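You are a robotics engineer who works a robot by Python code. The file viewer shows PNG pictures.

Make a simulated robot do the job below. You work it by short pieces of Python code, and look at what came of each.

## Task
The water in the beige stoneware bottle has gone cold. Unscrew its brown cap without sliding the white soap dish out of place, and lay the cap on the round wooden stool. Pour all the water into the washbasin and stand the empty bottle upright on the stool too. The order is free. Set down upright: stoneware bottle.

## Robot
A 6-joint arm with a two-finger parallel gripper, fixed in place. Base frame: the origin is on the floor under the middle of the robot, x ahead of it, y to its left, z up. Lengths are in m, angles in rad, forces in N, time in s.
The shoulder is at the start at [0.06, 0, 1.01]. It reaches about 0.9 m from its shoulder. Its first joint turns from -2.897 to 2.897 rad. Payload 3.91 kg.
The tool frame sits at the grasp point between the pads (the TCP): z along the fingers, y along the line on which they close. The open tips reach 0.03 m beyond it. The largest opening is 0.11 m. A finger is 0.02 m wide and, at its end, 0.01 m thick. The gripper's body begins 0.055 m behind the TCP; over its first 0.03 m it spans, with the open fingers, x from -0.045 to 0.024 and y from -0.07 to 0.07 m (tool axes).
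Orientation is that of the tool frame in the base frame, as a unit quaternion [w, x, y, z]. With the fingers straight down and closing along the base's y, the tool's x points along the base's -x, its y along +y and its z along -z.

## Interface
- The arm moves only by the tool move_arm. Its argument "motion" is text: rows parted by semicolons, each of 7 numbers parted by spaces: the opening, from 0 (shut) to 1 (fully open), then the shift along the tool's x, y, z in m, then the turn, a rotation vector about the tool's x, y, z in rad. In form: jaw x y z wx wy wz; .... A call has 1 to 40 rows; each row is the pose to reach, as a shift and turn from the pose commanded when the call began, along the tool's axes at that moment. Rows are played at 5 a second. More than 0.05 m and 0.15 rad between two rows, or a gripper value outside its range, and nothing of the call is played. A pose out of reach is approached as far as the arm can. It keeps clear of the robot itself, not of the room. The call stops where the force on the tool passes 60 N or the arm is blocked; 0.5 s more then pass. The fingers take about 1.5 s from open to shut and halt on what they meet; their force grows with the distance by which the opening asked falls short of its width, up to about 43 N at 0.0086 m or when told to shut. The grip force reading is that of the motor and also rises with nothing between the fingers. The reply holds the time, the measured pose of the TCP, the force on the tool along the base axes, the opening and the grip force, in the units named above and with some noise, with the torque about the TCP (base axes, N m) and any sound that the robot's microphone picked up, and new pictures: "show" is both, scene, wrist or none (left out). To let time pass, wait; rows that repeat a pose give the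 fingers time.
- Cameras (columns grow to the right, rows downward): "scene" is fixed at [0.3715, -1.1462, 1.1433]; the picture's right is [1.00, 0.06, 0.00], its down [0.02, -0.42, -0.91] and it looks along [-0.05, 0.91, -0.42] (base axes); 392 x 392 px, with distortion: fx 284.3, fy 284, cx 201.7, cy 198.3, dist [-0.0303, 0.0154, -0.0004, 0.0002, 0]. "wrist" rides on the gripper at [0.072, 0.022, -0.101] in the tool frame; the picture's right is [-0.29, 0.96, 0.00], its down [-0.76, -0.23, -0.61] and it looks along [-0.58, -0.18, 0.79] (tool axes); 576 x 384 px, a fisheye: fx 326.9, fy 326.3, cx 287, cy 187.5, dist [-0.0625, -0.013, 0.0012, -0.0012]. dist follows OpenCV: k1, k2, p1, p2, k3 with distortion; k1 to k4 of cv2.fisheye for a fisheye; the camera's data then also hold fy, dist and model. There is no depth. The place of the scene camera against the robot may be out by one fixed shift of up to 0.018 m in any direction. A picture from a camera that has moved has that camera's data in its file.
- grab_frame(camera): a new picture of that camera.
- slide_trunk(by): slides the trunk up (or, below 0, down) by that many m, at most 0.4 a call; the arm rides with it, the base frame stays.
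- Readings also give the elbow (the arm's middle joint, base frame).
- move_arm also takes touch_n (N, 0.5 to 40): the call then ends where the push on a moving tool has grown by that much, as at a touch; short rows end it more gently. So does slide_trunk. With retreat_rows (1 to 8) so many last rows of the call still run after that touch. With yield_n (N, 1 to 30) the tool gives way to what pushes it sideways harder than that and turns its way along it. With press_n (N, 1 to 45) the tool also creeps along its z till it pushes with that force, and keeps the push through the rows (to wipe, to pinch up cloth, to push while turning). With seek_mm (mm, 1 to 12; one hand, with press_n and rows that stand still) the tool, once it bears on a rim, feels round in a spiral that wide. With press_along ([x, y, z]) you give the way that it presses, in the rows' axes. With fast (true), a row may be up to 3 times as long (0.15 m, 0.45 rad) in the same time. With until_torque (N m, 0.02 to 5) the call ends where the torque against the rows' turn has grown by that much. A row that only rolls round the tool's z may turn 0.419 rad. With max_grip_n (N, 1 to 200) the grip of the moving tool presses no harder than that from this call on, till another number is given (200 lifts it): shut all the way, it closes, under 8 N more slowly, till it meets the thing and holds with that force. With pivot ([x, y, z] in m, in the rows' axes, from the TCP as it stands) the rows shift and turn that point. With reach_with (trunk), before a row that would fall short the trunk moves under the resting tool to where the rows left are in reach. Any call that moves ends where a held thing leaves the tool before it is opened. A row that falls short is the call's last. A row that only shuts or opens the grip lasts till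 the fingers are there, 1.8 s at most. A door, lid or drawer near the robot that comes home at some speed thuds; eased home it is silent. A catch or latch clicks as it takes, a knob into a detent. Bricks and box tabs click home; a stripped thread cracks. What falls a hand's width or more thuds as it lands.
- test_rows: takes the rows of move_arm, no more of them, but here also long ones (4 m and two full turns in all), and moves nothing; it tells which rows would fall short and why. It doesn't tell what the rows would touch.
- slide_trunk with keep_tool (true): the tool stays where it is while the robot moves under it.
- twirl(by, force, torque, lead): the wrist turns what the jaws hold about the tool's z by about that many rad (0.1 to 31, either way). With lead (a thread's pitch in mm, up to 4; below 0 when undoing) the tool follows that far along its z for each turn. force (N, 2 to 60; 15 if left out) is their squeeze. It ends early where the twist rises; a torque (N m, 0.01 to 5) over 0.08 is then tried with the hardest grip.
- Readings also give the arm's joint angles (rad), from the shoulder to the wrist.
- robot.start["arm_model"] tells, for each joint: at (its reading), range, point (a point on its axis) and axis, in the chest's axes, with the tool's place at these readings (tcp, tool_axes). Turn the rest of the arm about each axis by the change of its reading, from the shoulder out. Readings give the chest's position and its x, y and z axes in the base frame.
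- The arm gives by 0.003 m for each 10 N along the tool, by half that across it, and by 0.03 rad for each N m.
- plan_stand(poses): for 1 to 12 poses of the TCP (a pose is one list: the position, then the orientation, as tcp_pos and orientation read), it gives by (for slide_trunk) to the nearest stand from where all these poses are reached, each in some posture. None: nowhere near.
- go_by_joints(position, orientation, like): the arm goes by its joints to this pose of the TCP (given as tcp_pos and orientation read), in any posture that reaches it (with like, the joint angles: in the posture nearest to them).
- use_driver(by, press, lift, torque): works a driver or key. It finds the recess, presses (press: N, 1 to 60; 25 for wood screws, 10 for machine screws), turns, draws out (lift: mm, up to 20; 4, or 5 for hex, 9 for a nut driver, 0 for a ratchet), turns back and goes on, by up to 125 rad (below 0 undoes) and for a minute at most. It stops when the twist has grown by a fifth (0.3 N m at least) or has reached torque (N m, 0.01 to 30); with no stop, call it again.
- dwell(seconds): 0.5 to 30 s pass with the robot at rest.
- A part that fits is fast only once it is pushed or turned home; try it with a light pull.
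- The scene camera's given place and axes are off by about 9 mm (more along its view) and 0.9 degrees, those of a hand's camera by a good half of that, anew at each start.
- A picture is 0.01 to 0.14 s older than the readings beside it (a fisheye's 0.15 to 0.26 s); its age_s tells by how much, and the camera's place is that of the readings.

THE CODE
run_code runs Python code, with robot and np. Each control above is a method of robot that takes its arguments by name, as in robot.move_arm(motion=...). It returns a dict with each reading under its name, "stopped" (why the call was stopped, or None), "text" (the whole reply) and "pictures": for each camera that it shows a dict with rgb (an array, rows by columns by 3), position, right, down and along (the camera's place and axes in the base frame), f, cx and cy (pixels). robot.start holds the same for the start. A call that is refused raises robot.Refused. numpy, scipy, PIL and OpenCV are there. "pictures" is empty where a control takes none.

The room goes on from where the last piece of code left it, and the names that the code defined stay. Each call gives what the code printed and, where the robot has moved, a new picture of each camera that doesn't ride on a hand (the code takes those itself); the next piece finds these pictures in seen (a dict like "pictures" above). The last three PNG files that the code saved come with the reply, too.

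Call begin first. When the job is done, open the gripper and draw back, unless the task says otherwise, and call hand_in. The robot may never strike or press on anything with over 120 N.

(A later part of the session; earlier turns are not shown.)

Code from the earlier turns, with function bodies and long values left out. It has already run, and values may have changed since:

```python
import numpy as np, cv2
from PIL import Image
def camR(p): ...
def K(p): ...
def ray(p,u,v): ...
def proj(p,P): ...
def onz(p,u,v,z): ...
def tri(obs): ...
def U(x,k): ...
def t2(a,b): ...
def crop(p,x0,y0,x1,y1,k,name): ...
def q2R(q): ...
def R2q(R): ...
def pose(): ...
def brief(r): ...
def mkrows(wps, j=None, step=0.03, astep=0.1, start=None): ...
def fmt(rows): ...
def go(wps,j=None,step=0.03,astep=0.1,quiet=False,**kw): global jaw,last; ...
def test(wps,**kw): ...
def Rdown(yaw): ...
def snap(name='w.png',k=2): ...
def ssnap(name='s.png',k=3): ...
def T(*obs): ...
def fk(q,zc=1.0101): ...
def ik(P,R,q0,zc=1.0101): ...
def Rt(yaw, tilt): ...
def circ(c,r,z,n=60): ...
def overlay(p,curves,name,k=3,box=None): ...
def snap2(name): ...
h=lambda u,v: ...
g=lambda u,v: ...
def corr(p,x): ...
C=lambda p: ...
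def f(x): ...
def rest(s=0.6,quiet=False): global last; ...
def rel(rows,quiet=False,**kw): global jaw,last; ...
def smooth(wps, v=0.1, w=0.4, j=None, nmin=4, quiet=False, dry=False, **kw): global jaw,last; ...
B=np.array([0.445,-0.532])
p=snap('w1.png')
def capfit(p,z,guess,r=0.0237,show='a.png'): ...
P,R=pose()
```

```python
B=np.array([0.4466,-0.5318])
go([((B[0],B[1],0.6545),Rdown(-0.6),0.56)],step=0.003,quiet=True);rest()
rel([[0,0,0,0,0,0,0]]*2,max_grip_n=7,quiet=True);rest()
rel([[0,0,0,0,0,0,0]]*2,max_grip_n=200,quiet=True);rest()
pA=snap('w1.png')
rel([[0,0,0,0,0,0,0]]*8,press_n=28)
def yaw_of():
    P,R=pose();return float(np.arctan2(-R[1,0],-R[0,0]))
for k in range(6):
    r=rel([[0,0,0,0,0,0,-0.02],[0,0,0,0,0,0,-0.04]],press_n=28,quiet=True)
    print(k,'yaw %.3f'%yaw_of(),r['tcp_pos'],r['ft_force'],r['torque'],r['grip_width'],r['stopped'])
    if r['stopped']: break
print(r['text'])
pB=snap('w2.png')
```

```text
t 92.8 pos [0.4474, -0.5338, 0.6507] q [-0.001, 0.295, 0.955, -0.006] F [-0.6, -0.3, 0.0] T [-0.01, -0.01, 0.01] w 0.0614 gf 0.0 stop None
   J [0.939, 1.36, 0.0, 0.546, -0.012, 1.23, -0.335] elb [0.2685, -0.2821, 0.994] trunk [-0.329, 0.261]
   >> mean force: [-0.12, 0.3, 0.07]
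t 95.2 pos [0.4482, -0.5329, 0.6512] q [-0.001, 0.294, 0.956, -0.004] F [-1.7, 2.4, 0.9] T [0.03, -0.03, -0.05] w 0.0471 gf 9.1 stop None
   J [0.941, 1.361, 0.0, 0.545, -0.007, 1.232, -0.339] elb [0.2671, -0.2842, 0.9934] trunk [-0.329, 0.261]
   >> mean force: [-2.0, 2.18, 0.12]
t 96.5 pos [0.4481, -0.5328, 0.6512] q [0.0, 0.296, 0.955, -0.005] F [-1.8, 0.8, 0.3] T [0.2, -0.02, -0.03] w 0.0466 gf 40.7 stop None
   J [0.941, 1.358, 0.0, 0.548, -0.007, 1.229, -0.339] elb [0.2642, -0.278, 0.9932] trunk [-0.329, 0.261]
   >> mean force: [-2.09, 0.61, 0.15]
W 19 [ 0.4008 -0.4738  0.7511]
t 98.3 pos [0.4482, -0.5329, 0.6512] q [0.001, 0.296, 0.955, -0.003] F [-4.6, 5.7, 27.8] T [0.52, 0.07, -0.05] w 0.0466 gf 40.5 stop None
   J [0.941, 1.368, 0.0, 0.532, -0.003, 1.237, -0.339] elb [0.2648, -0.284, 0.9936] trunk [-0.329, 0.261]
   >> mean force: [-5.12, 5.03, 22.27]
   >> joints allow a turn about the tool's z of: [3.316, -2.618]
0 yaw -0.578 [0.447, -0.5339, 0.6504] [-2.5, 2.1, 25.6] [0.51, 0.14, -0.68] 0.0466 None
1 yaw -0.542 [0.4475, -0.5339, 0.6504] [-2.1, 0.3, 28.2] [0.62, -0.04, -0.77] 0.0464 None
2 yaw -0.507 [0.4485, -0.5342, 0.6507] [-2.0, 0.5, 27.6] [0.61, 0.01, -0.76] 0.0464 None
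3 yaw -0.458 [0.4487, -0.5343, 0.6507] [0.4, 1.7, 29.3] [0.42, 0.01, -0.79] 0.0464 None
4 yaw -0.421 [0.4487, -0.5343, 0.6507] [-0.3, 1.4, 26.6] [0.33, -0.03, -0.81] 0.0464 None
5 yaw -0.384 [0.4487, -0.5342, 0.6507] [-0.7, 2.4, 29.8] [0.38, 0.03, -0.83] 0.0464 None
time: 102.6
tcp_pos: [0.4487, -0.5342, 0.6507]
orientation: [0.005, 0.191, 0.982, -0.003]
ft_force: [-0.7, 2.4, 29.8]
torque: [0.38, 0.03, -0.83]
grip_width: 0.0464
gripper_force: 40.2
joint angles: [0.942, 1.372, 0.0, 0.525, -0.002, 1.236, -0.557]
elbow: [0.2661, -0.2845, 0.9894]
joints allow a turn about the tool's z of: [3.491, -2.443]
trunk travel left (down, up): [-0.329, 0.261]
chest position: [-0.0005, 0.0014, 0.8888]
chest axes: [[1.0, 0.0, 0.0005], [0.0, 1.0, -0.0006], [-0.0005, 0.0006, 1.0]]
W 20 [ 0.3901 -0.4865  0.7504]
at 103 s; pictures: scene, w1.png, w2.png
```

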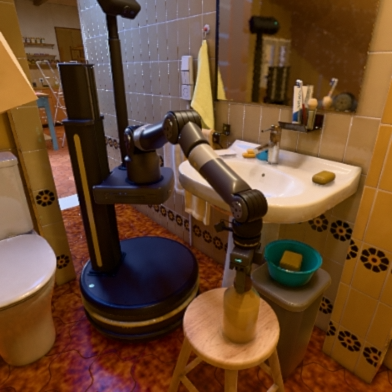

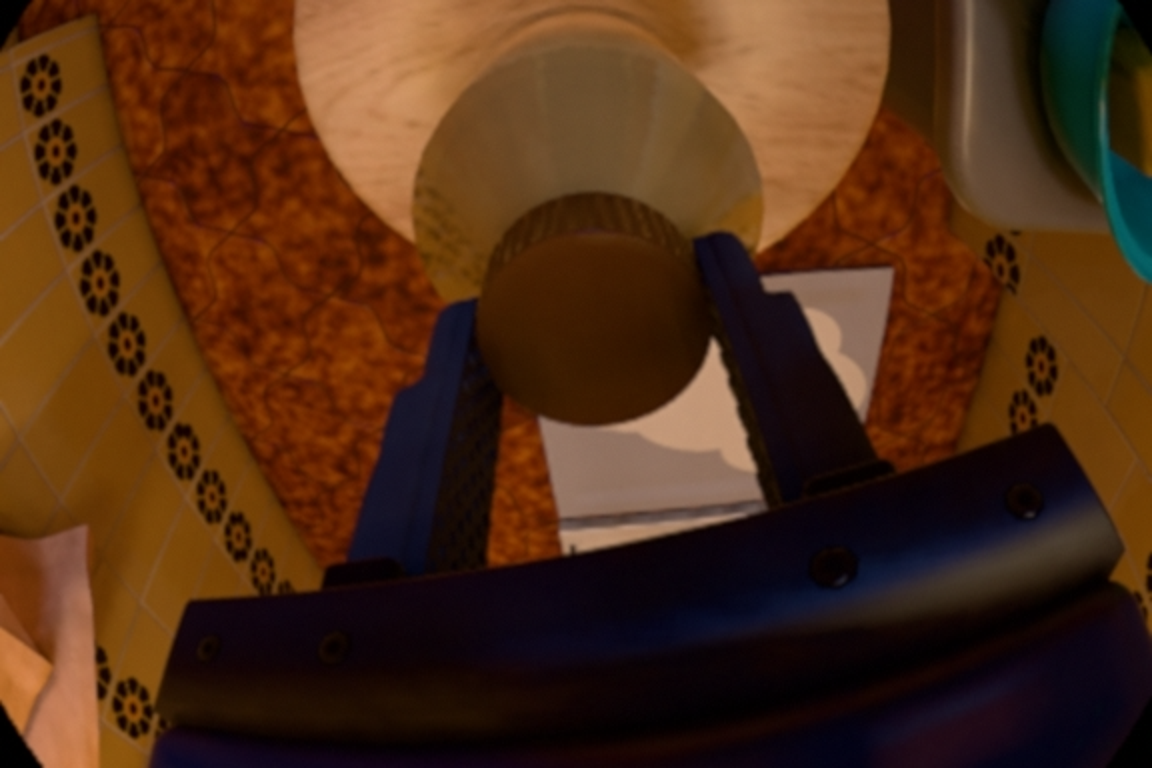

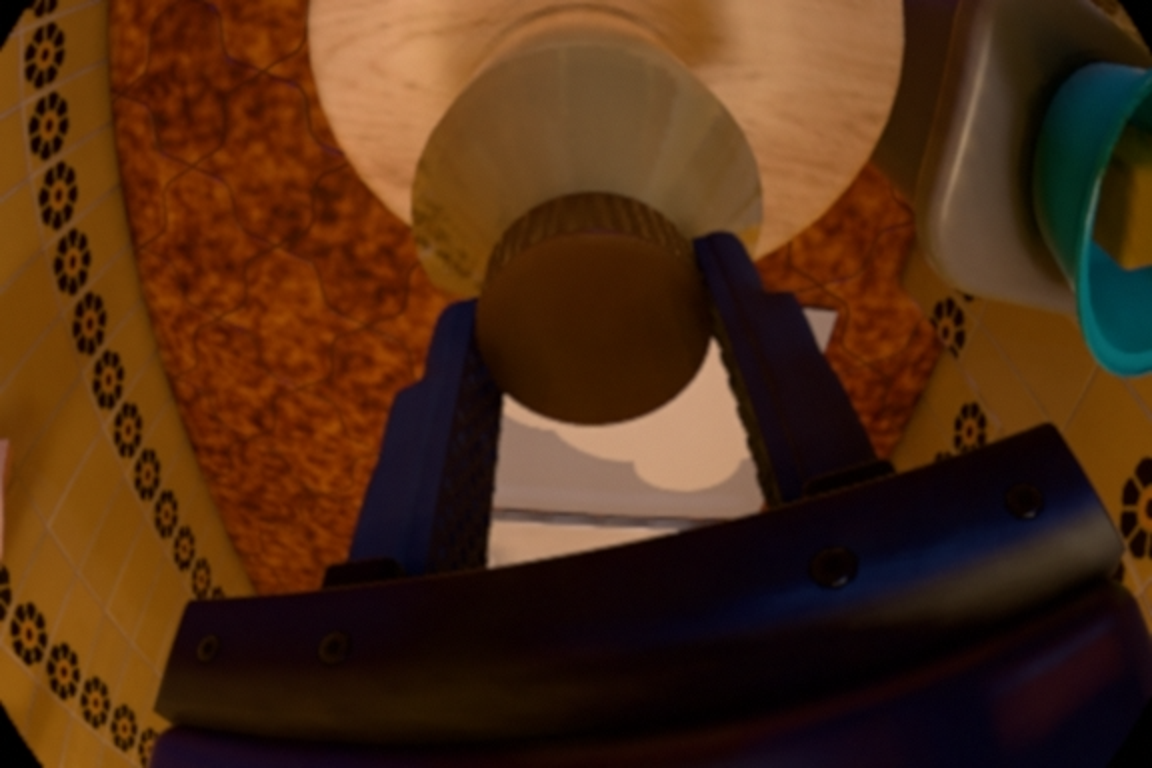

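```python
def enh(p,box=(225,80,375,225),k=4,g=3.0):
    a=p['rgb'][box[1]:box[3],box[0]:box[2]].astype(float)
    a=cv2.resize(a,None,fx=k,fy=k,interpolation=cv2.INTER_CUBIC)
    m=cv2.GaussianBlur(a,(0,0),25);return np.clip((a-m)*g+m*0.6+70,0,255).astype(np.uint8)
Image.fromarray(np.hstack([enh(pA),enh(pB)])).save('m.png')
Image.fromarray(np.vstack([enh(x,(195,0,395,170),4,3.5) for x in (pA,pB)])).save('n.png')
```

```text
at 103 s; pictures: m.png, n.png
```

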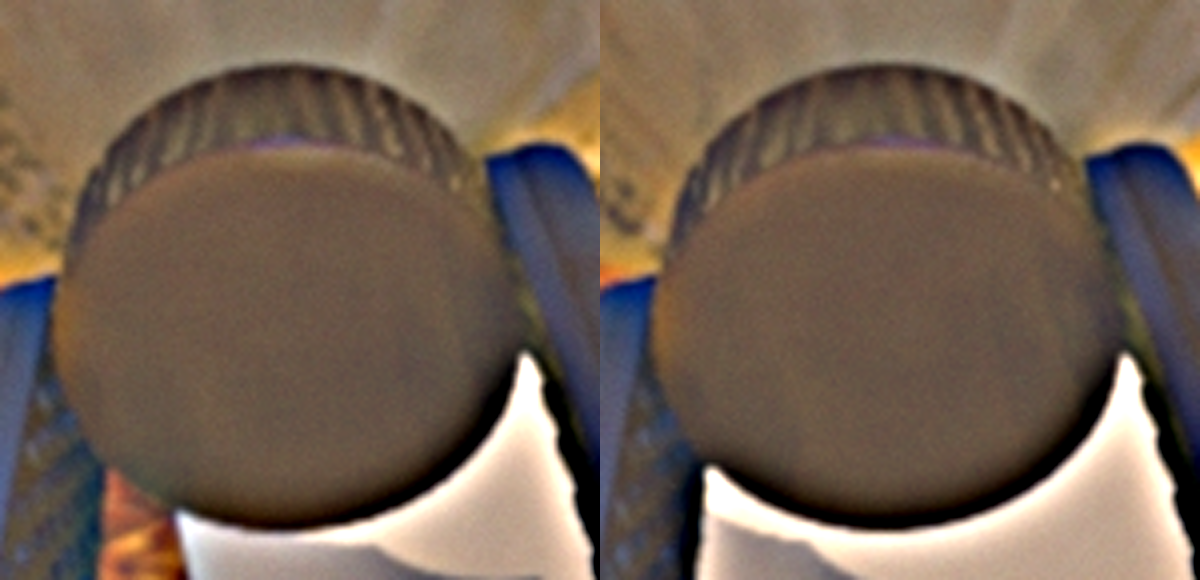

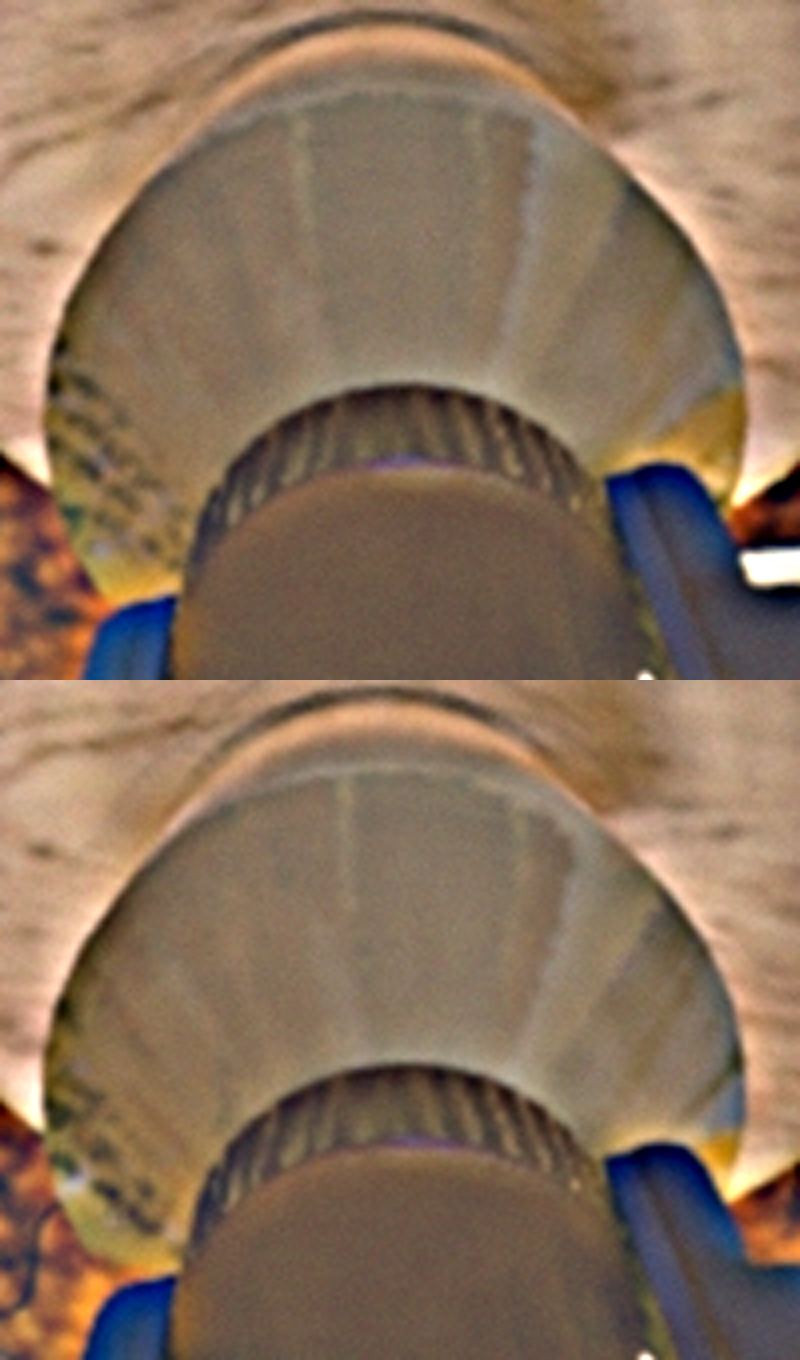

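```python
rel([[0,0,0,0,0,0,0.02]]*8,press_n=1.5);rest()
rel([[0.56,0,0,0,0,0,0]]*2,quiet=True);rest()
rel([[0.56,0,0,-0.004,0,0,0],[0.56,0,0,-0.008,0,0,0]],quiet=True);rest()
p=snap('w1.png');P,R=pose();capfit(p,0.6405,B)
```

```text
t 104.4 pos [0.4488, -0.5339, 0.6507] q [0.002, 0.187, 0.982, -0.004] F [2.4, -2.6, 2.5] T [0.04, -0.12, -0.13] w 0.0467 gf 40.2 stop None
   J [0.941, 1.361, 0.0, 0.541, -0.005, 1.227, -0.562] elb [0.2679, -0.2795, 0.995] trunk [-0.329, 0.261]
   >> mean force: [2.19, -1.96, 2.66]
   >> joints allow a turn about the tool's z of: [3.491, -2.443]
t 105.0 pos [0.4488, -0.5339, 0.6507] q [0.002, 0.187, 0.982, -0.004] F [2.9, -3.1, 1.7] T [0.02, -0.05, -0.12] w 0.0467 gf 40.2 stop None
   J [0.941, 1.361, 0.0, 0.541, -0.005, 1.227, -0.562] elb [0.2679, -0.2795, 0.995] trunk [-0.329, 0.261]
   >> mean force: [1.98, -2.37, 1.1]
t 107.2 pos [0.4479, -0.5341, 0.6486] q [-0.002, 0.187, 0.982, -0.006] F [0.2, 0.6, 0.3] T [0.0, 0.02, 0.02] w 0.0615 gf 0.0 stop None
   J [0.939, 1.367, 0.0, 0.539, -0.012, 1.23, -0.557] elb [0.2686, -0.2821, 0.992] trunk [-0.329, 0.261]
   >> mean force: [-0.08, -0.24, -0.06]
t 108.7 pos [0.4482, -0.5323, 0.6551] q [-0.002, 0.187, 0.982, -0.006] F [0.1, -0.3, -0.4] T [0.01, -0.04, 0.0] w 0.0615 gf 0.0 stop None
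   J [0.937, 1.351, 0.0, 0.548, -0.012, 1.239, -0.557] elb [0.2688, -0.2805, 0.9982] trunk [-0.329, 0.261]
   >> mean force: [0.11, -0.3, -0.25]
W 21 [ 0.3911 -0.4853  0.7567]
at 109 s; pictures: scene, w1.png, a.png
```

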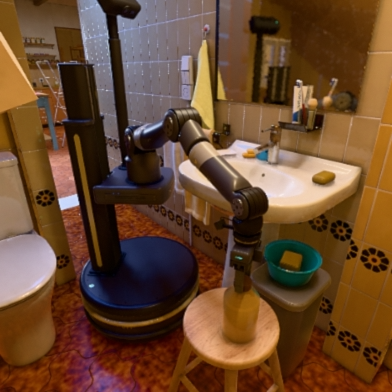

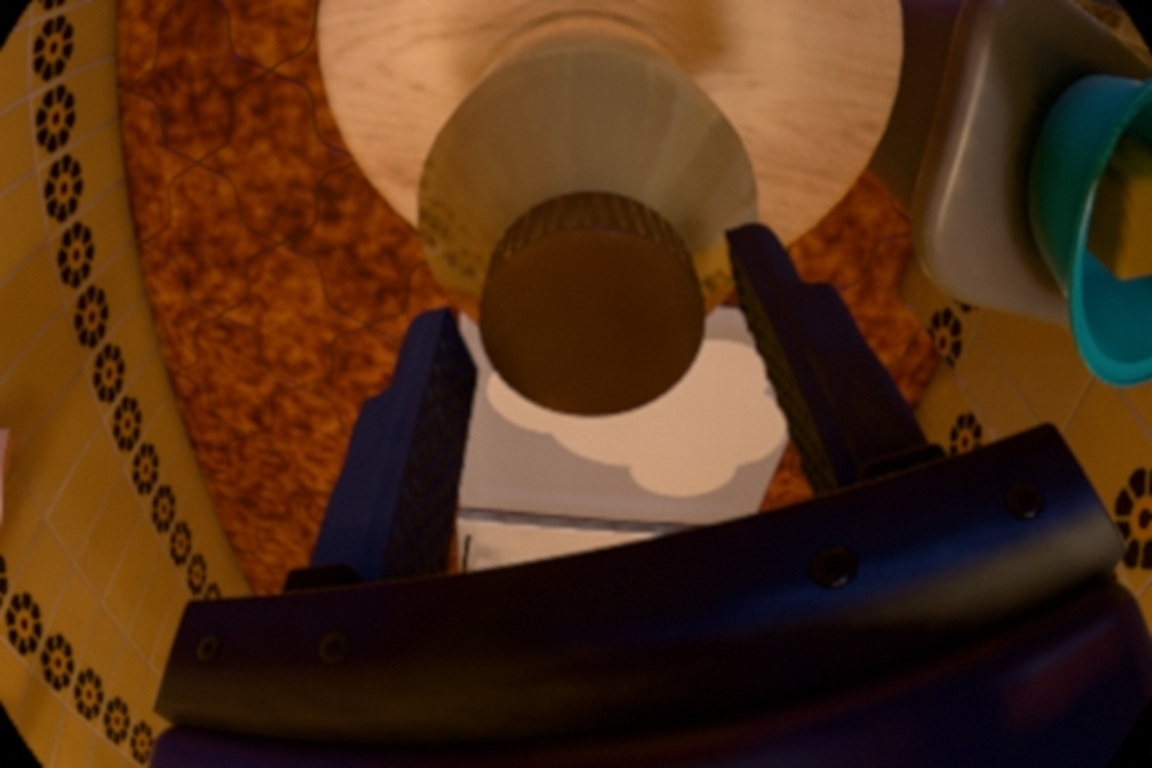

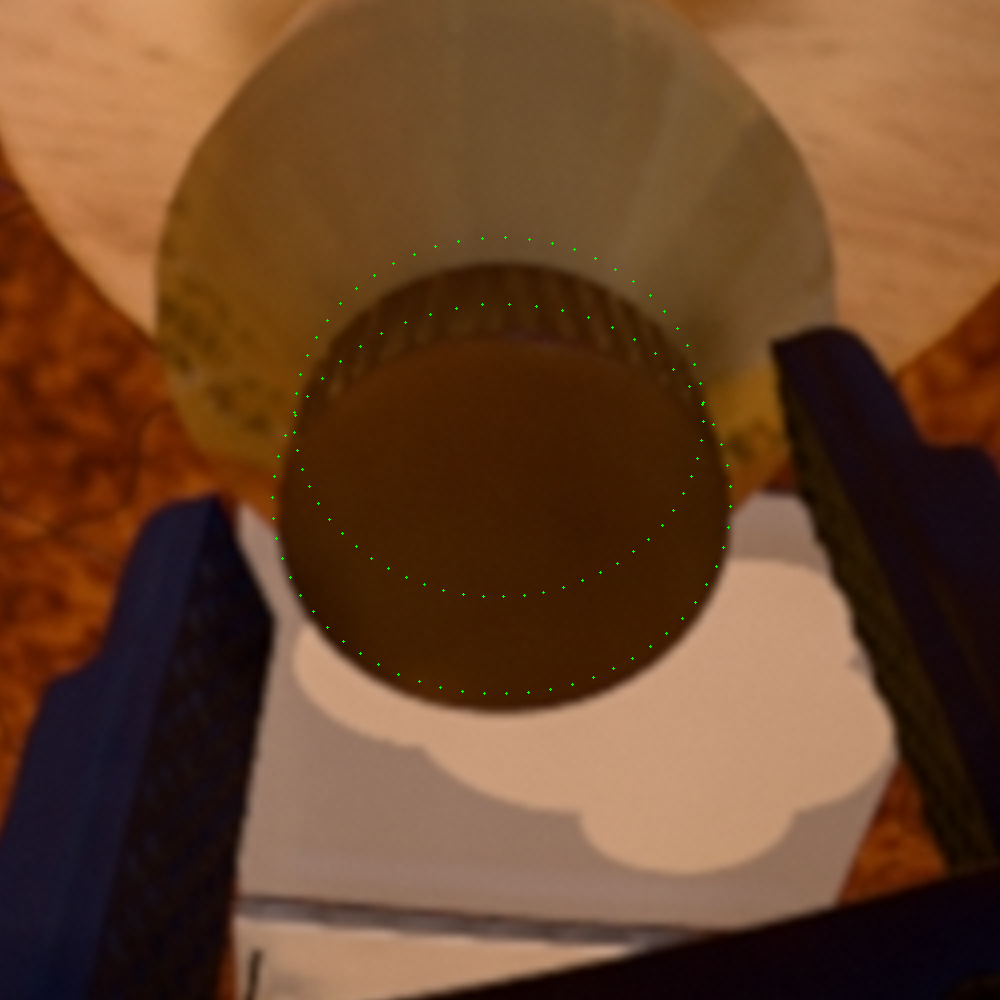

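```python
rel([[0.56,-0.0007,0,0.001,0,0,0]],quiet=True)
rel([[0,0,0,0,0,0,0]]*2,max_grip_n=7,quiet=True);rest()
rel([[0,0,0,0,0,0,0]]*2,max_grip_n=200,quiet=True);rest()
pA=snap('w1.png')
rel([[0,0,0,0,0,0,0]]*10,press_n=42)
for k in range(8):
    r=rel([[0,0,0,0,0,0,-0.015],[0,0,0,0,0,0,-0.03]],press_n=42,quiet=True)
    print(k,'yaw %.3f'%yaw_of(),r['tcp_pos'],r['ft_force'],r['torque'],r['grip_width'],r['stopped'])
    if r['stopped']: break
print(r['text'])
pB=snap('w2.png')
Image.fromarray(np.hstack([enh(pA),enh(pB)])).save('m.png')
```

```text
t 111.7 pos [0.4485, -0.5354, 0.6554] q [0.0, 0.187, 0.982, -0.007] F [-1.8, -2.2, 0.2] T [-0.08, 0.04, 0.0] w 0.0468 gf 10.1 stop None
   J [0.939, 1.351, 0.0, 0.55, -0.01, 1.23, -0.559] elb [0.2669, -0.279, 0.9997] trunk [-0.329, 0.261]
   >> mean force: [-1.4, -1.59, 0.34]
t 112.8 pos [0.4486, -0.5354, 0.6554] q [0.0, 0.188, 0.982, -0.007] F [-1.8, -1.8, 0.4] T [-0.01, 0.03, -0.01] w 0.0463 gf 40.5 stop None
   J [0.939, 1.351, 0.0, 0.55, -0.012, 1.23, -0.557] elb [0.2669, -0.279, 0.9997] trunk [-0.329, 0.261]
   >> mean force: [-1.06, -1.63, 0.04]
W 22 [ 0.3906 -0.4852  0.7556]
t 115.1 pos [0.4486, -0.5356, 0.6553] q [0.002, 0.188, 0.982, -0.006] F [-5.1, 7.1, 43.5] T [0.45, 0.24, -0.04] w 0.0467 gf 39.9 stop None
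   J [0.939, 1.363, 0.0, 0.531, -0.007, 1.237, -0.559] elb [0.2676, -0.2811, 0.994] trunk [-0.329, 0.261]
   >> mean force: [-4.14, 4.56, 33.54]
   >> joints allow a turn about the tool's z of: [3.491, -2.443]
0 yaw -0.372 [0.4486, -0.5357, 0.6553] [-5.3, 6.7, 41.4] [0.37, 0.07, -0.72] 0.0467 None
1 yaw -0.339 [0.4476, -0.5339, 0.6542] [-6.1, 7.1, 42.6] [0.42, 0.05, -0.77] 0.0467 None
2 yaw -0.313 [0.4475, -0.534, 0.6542] [-5.1, 6.1, 40.6] [0.44, -0.01, -0.73] 0.0467 None
3 yaw -0.281 [0.4475, -0.534, 0.6543] [-5.0, 3.6, 41.4] [0.47, 0.06, -0.68] 0.0467 None
4 yaw -0.251 [0.4474, -0.5341, 0.6543] [-5.9, 5.7, 42.4] [0.46, 0.02, -0.66] 0.0467 None
5 yaw -0.220 [0.4474, -0.5342, 0.6543] [-5.1, 5.5, 40.9] [0.45, 0.03, -0.55] 0.0467 None
6 yaw -0.186 [0.4474, -0.5341, 0.6543] [-4.8, 4.2, 41.9] [0.45, 0.04, -0.52] 0.0467 None
7 yaw -0.160 [0.4475, -0.5341, 0.6543] [-4.1, 4.3, 41.4] [0.47, 0.09, -0.48] 0.0467 None
time: 120.3
tcp_pos: [0.4475, -0.5341, 0.6543]
orientation: [0.005, 0.08, 0.997, -0.006]
ft_force: [-4.1, 4.3, 41.4]
torque: [0.47, 0.09, -0.48]
grip_width: 0.0467
gripper_force: 40.0
joint angles: [0.942, 1.361, 0.0, 0.534, -0.002, 1.23, -0.782]
elbow: [0.2635, -0.2832, 0.9969]
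joints allow a turn about the tool's z of: [3.665, -2.094]
trunk travel left (down, up): [-0.329, 0.261]
chest position: [-0.0022, 0.0008, 0.89]
chest axes: [[1.0, 0.0001, 0.0013], [-0.0001, 1.0, -0.0014], [-0.0013, 0.0014, 1.0]]
W 23 [ 0.3804 -0.5009  0.7546]
at 120 s; pictures: scene, w1.png, w2.png, m.png
```

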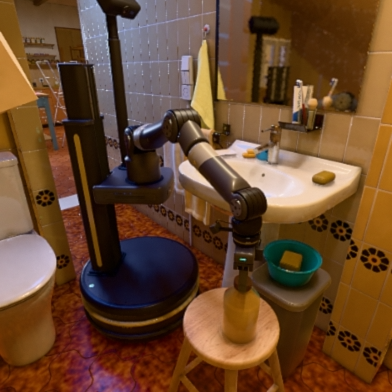

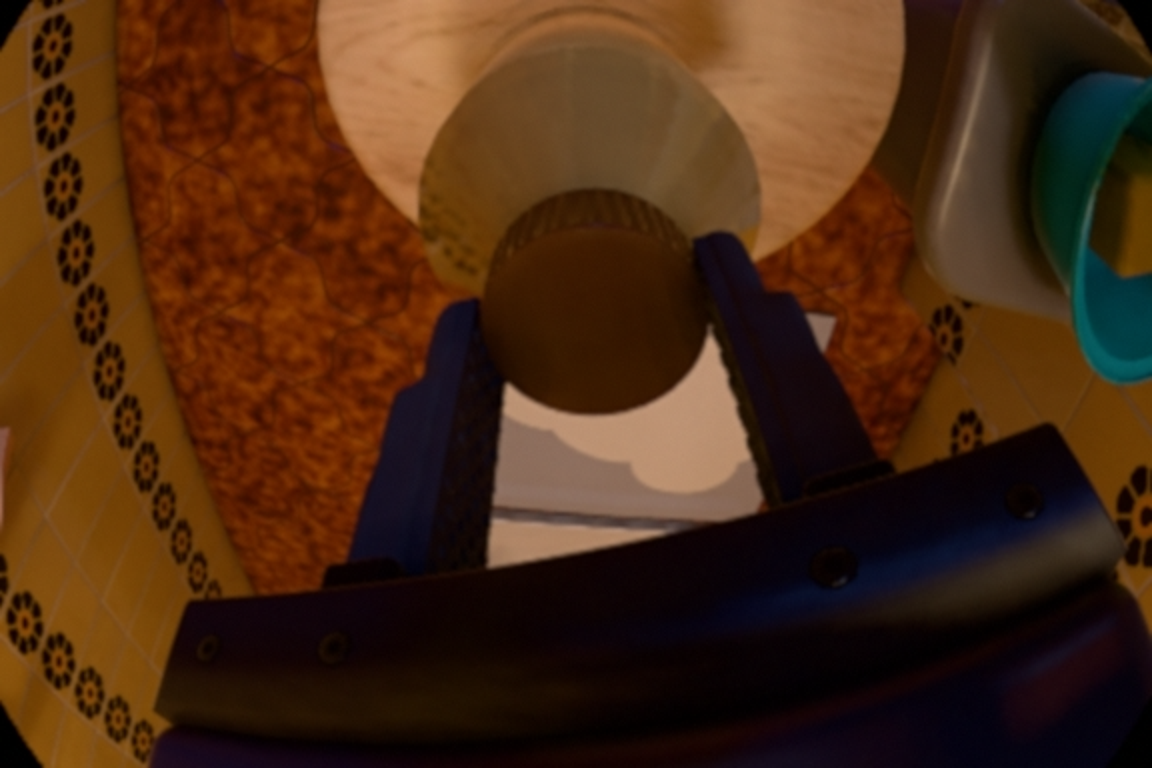

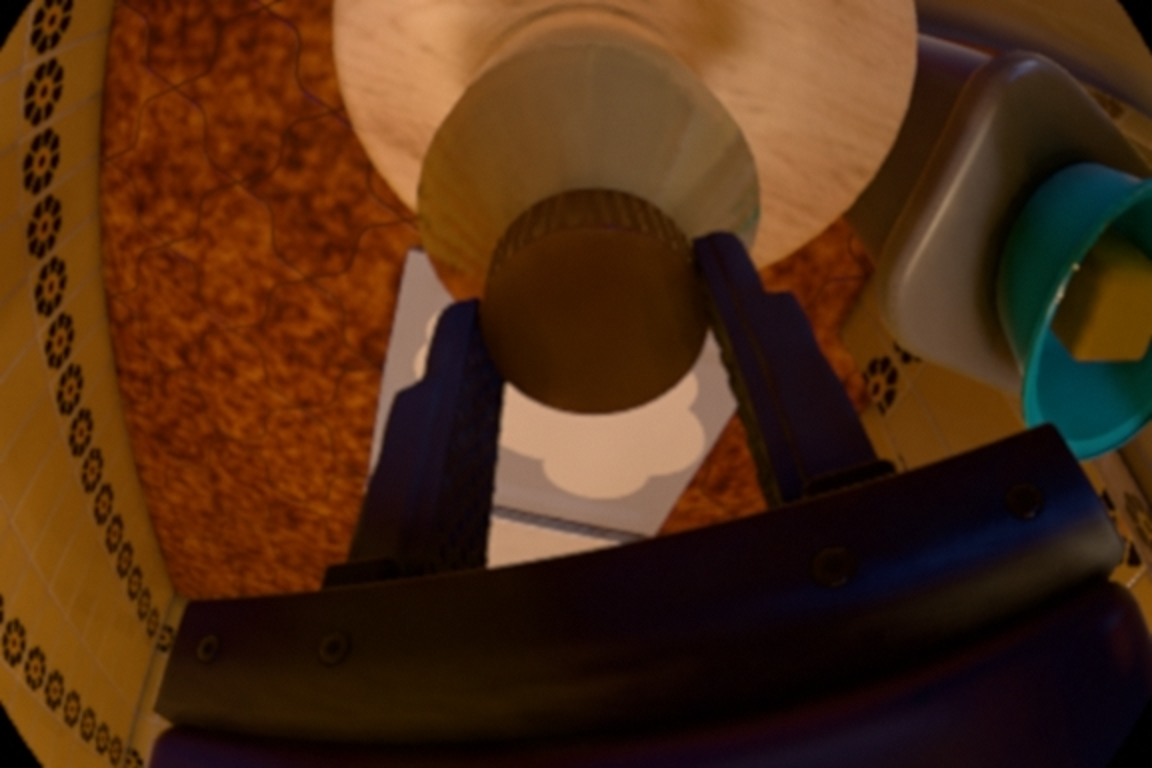

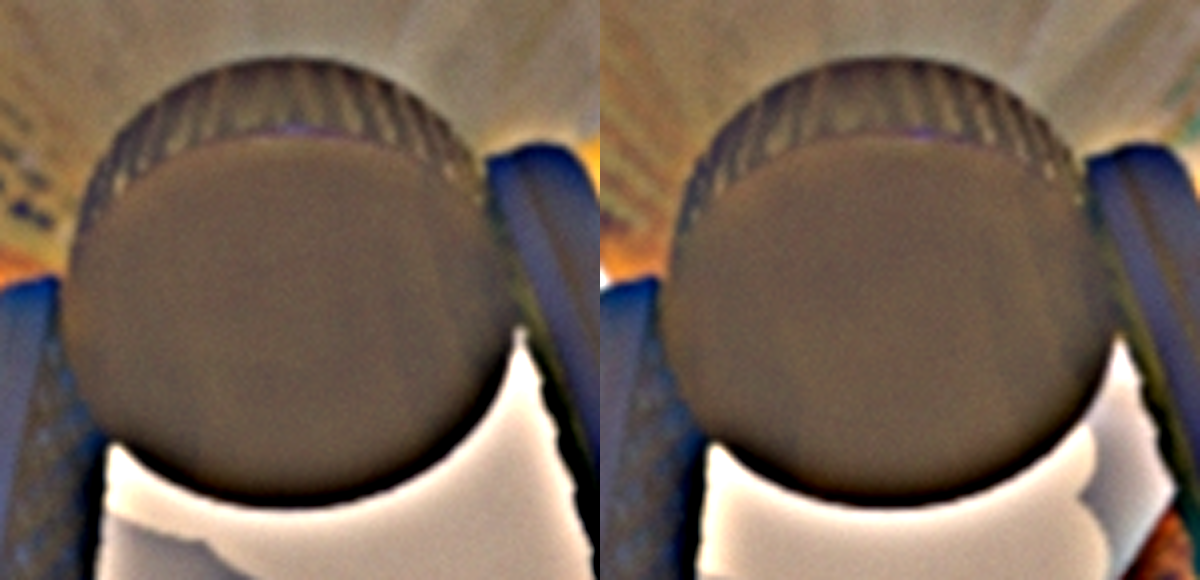

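```python
for k,pn in enumerate([30,25,20,15,10,8]):
    r=rel([[0,0,0,0,0,0,-0.04*i] for i in (1,2,3)],press_n=pn,quiet=True)
    print(k,'yaw %.3f'%yaw_of(),r['tcp_pos'],r['ft_force'],r['torque'],r['grip_width'],r['stopped'])
    if r['stopped']: break
print(r['text'])
pB=snap('w2.png')
```

```text
0 yaw -0.024 [0.4474, -0.534, 0.6544] [-4.9, 5.7, 31.8] [0.3, -0.05, -0.19] 0.0467 None
1 yaw 0.106 [0.4474, -0.5339, 0.6545] [-3.2, 3.8, 24.4] [0.25, -0.05, -0.1] 0.0467 None
2 yaw 0.224 [0.4474, -0.5338, 0.6546] [-1.9, 0.6, 21.0] [0.13, -0.07, -0.08] 0.0467 None
3 yaw 0.344 [0.4473, -0.5337, 0.6547] [-2.5, 1.4, 16.2] [-0.14, -0.24, -0.08] 0.0467 None
4 yaw 0.454 [0.4483, -0.5347, 0.6556] [-3.1, 1.1, 9.0] [-0.2, -0.42, -0.05] 0.0463 None
5 yaw 0.587 [0.4486, -0.5348, 0.6557] [-2.1, 1.1, 8.5] [-0.2, -0.48, -0.12] 0.0463 None
time: 126.4
tcp_pos: [0.4486, -0.5348, 0.6557]
orientation: [0.002, -0.289, 0.957, -0.012]
ft_force: [-2.1, 1.1, 8.5]
torque: [-0.2, -0.48, -0.12]
grip_width: 0.0463
gripper_force: 40.7
joint angles: [0.941, 1.344, 0.0, 0.565, -0.005, 1.208, -1.525]
elbow: [0.2643, -0.2828, 1.0009]
joints allow a turn about the tool's z of: [4.538, -1.396]
trunk travel left (down, up): [-0.329, 0.261]
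chest position: [0.0004, -0.0015, 0.8889]
chest axes: [[1.0, 0.0001, -0.0002], [-0.0001, 1.0, 0.0004], [0.0002, -0.0004, 1.0]]
W 24 [ 0.3761 -0.5543  0.758 ]
at 126 s; pictures: scene, w2.png
```

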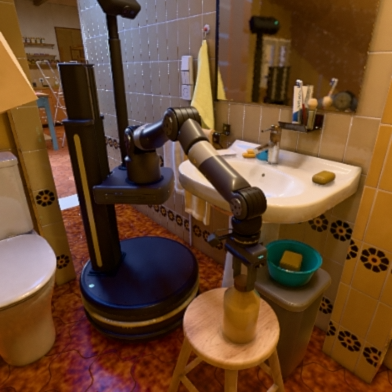

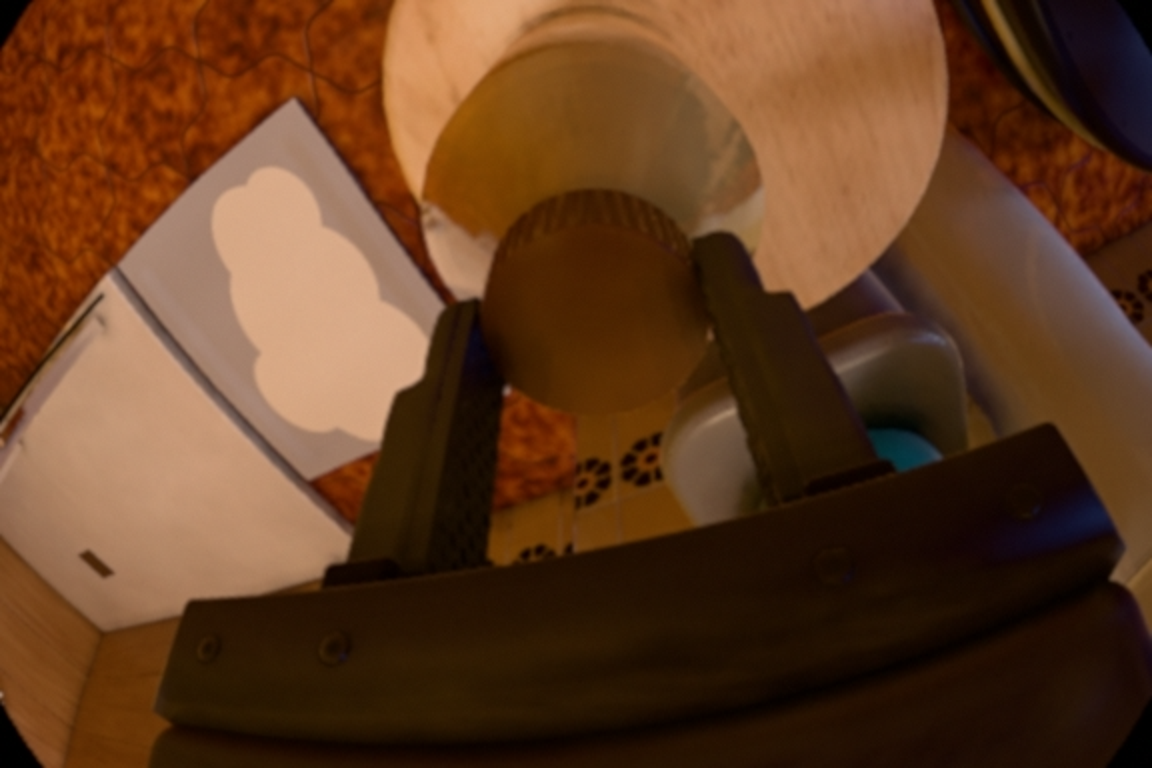

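```python
rel([[0,0,0,0,0,0,0]]*6,press_n=1.0,quiet=True);rest()
rel([[0.58,0,0,0,0,0,0]]*2,quiet=True);rest()
rel([[0.58,0,0,-0.003,0,0,0]],quiet=True);rest(quiet=True)
B=np.array([0.4485,-0.5342])
smooth([((B[0],B[1],0.657),Rdown(-1.3))],w=0.8,quiet=True);rest()
p=snap('w1.png');capfit(p,0.641,B)
```

```text
t 128.3 pos [0.4494, -0.5335, 0.6555] q [0.001, -0.289, 0.957, -0.015] F [-0.6, -1.1, 0.2] T [-0.4, -0.57, -0.06] w 0.0463 gf 40.1 stop None
   J [0.939, 1.337, 0.0, 0.578, -0.007, 1.196, -1.522] elb [0.264, -0.275, 1.0016] trunk [-0.329, 0.261]
   >> mean force: [-0.61, -1.56, 1.95]
t 129.9 pos [0.4479, -0.5331, 0.6534] q [-0.005, -0.289, 0.957, -0.004] F [-0.3, -0.9, 1.0] T [-0.03, -0.02, -0.03] w 0.0636 gf 0.1 stop None
   J [0.937, 1.356, 0.0, 0.541, -0.012, 1.239, -1.52] elb [0.2663, -0.2821, 0.9936] trunk [-0.329, 0.261]
   >> mean force: [-0.18, 0.07, 0.18]
t 134.6 pos [0.4482, -0.5364, 0.6574] q [0.001, 0.607, 0.795, 0.002] F [0.4, 0.2, -1.3] T [-0.02, -0.01, 0.01] w 0.0636 gf 0.0 stop None
   J [0.946, 1.36, 0.0, 0.524, 0.005, 1.257, 0.358] elb [0.2629, -0.2845, 0.9944] trunk [-0.329, 0.261]
   >> mean force: [-0.25, 0.32, 0.21]
W 25 [ 0.4493 -0.4622  0.7588]
at 135 s; pictures: scene, w1.png, a.png
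```

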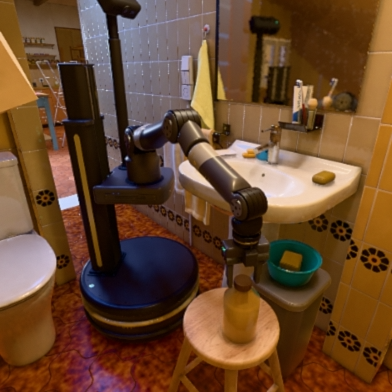

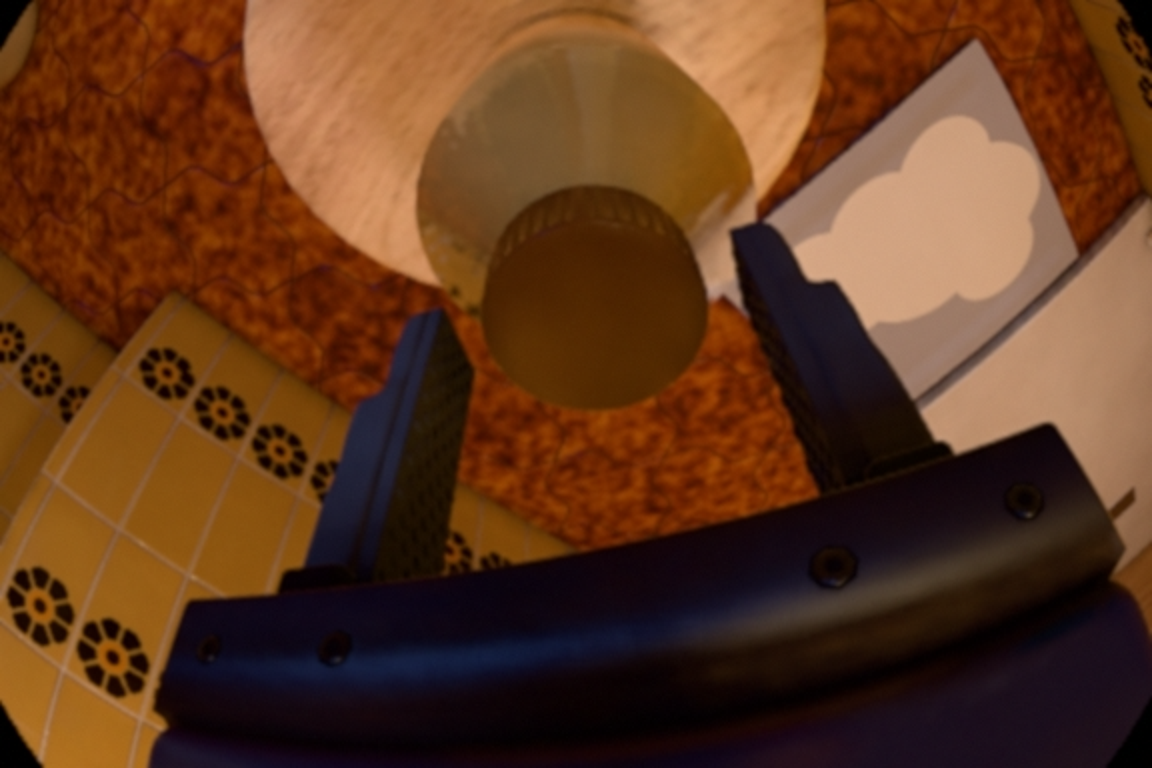

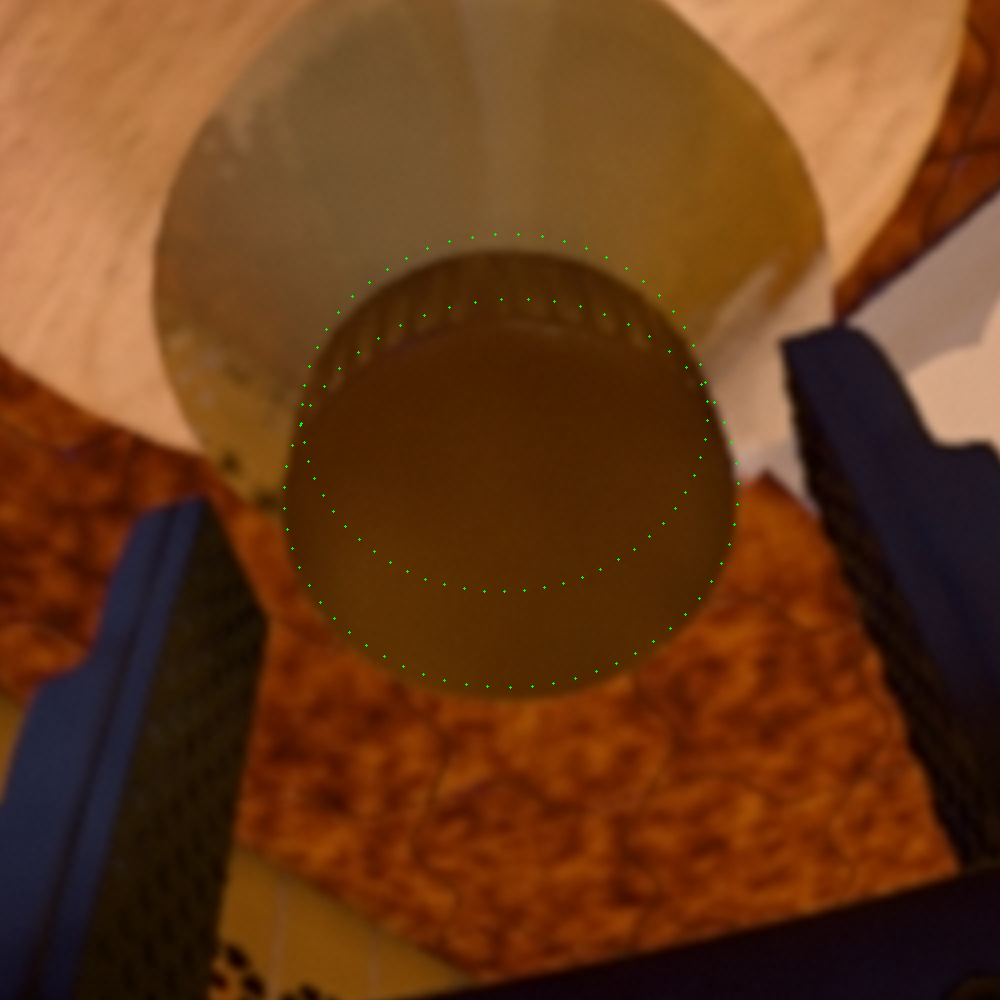

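```python
rel([[0.58,0,0,0.002,0,0,0]],quiet=True);rest(quiet=True)
last=robot.twirl(by=-3.2,force=18,lead=-3);brief(last);rest()
p=snap('w1.png');capfit(p,0.641,B)
```

```text
t 157.7 pos [0.4462, -0.5353, 0.6574] q [0.002, 0.595, 0.804, 0.001] F [-0.1, 0.3, -0.4] T [0.01, -0.01, 0.02] w 0.0711 gf 0.0 stop None
   J [0.946, 1.356, 0.0, 0.532, 0.002, 1.251, 0.328] elb [0.2641, -0.2819, 0.9937] trunk [-0.329, 0.261]
   >> mean force: [0.44, -0.12, -0.35]
   >> fingers rolled: -3.194
   >> strokes: 3
t 158.3 pos [0.4462, -0.5354, 0.6575] q [0.002, 0.595, 0.804, 0.001] F [-0.2, -0.6, -1.0] T [0.02, -0.02, 0.02] w 0.0711 gf 0.0 stop None
   J [0.946, 1.356, 0.0, 0.532, 0.002, 1.251, 0.328] elb [0.2641, -0.2819, 0.9937] trunk [-0.329, 0.261]
   >> mean force: [-0.28, 0.26, 0.05]
W 26 [ 0.4464 -0.4602  0.758 ]
at 158 s; pictures: scene, w1.png, a.png
```

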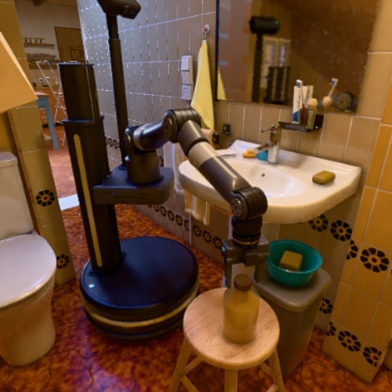

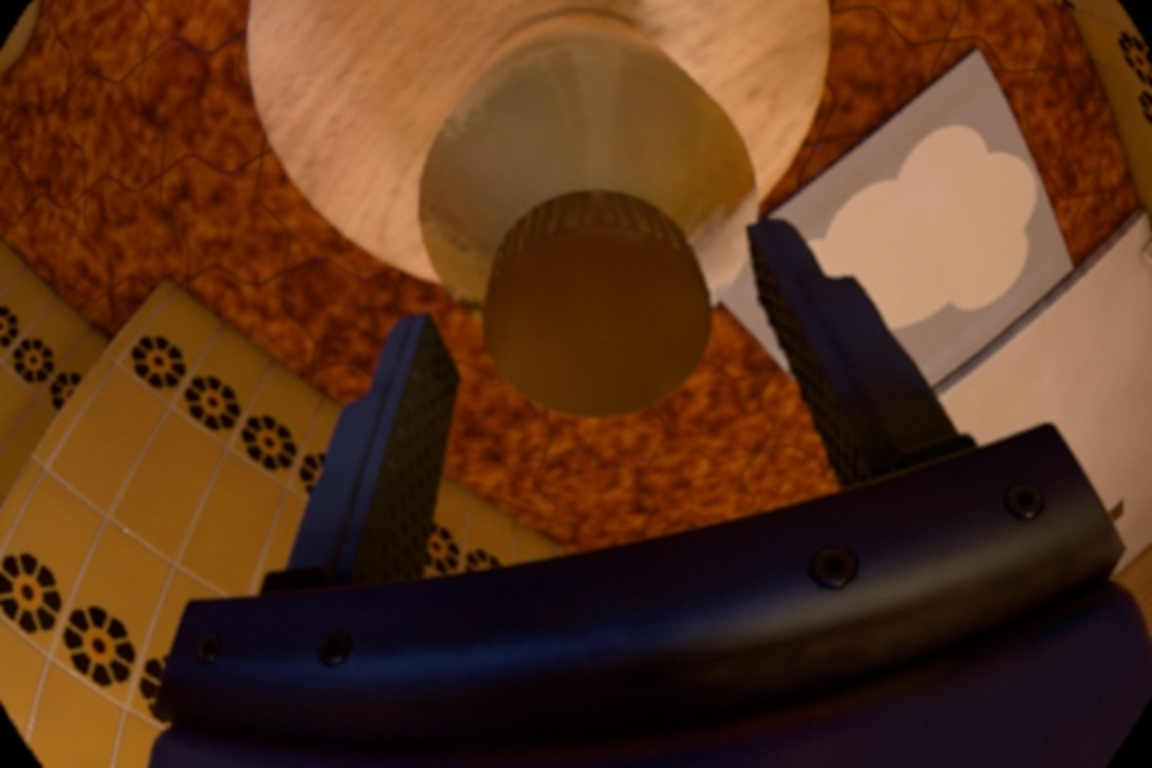

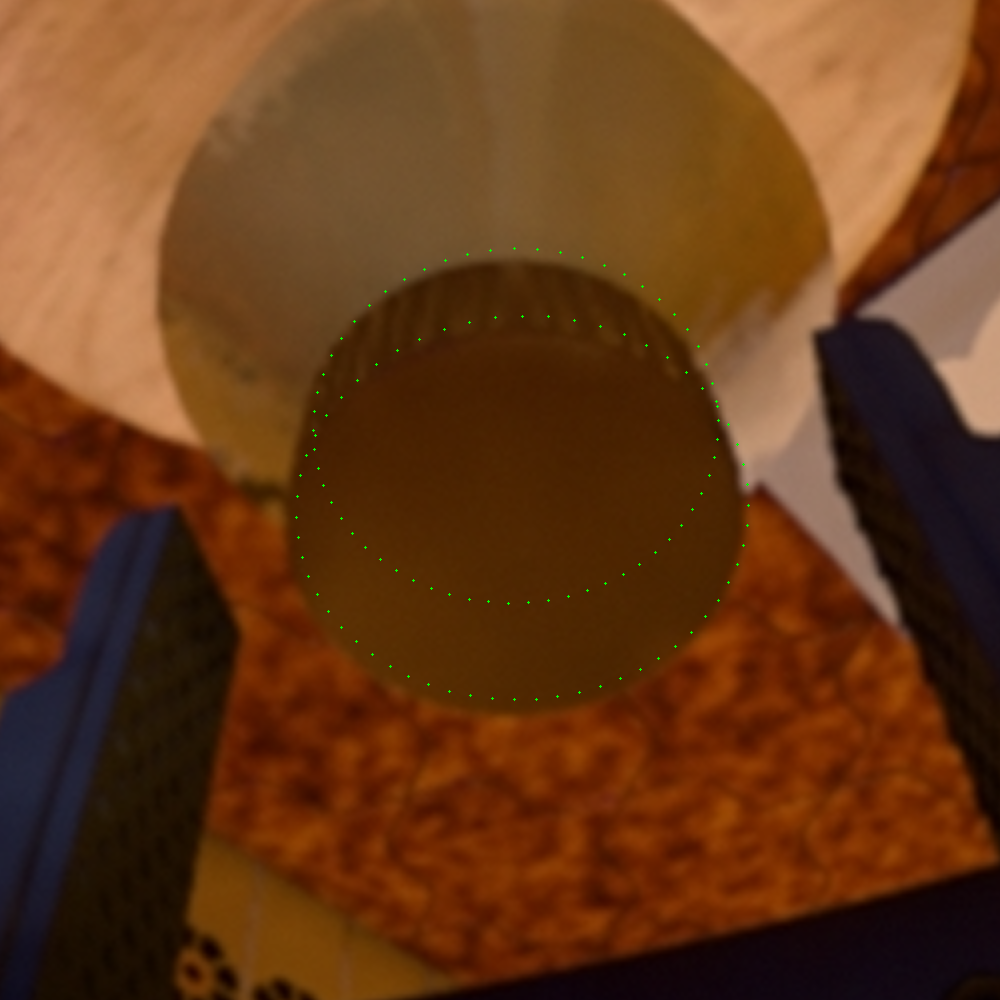

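```python
last=robot.twirl(by=-6.3,force=18,lead=-3);brief(last);rest()
p=snap('w1.png');capfit(p,0.644,B)
```

```text
t 167.1 pos [0.4479, -0.5334, 0.6641] q [0.0, 0.75, -0.662, -0.001] F [-0.4, 0.0, -0.1] T [-0.01, -0.01, -0.01] w 0.047 gf 16.5 stop it has come off its thread and is still held
   J [0.942, 1.346, 0.0, 0.534, 0.0, 1.264, -2.637] elb [0.2632, -0.2855, 0.9996] trunk [-0.329, 0.261]
   >> fingers rolled: -2.967
   >> strokes: 2
   >> stopped: it has come off its thread and is still held
t 167.7 pos [0.4475, -0.5354, 0.6649] q [0.0, 0.75, -0.662, -0.002] F [0.1, 0.7, 0.4] T [-0.02, 0.0, -0.03] w 0.0465 gf 41.9 stop None
   J [0.942, 1.349, 0.0, 0.525, 0.0, 1.269, -2.637] elb [0.2659, -0.2819, 0.9958] trunk [-0.329, 0.261]
   >> mean force: [-0.23, -0.04, -0.21]
W 27 [ 0.436  -0.6096  0.7637]
at 168 s; pictures: scene, w1.png, a.png
```

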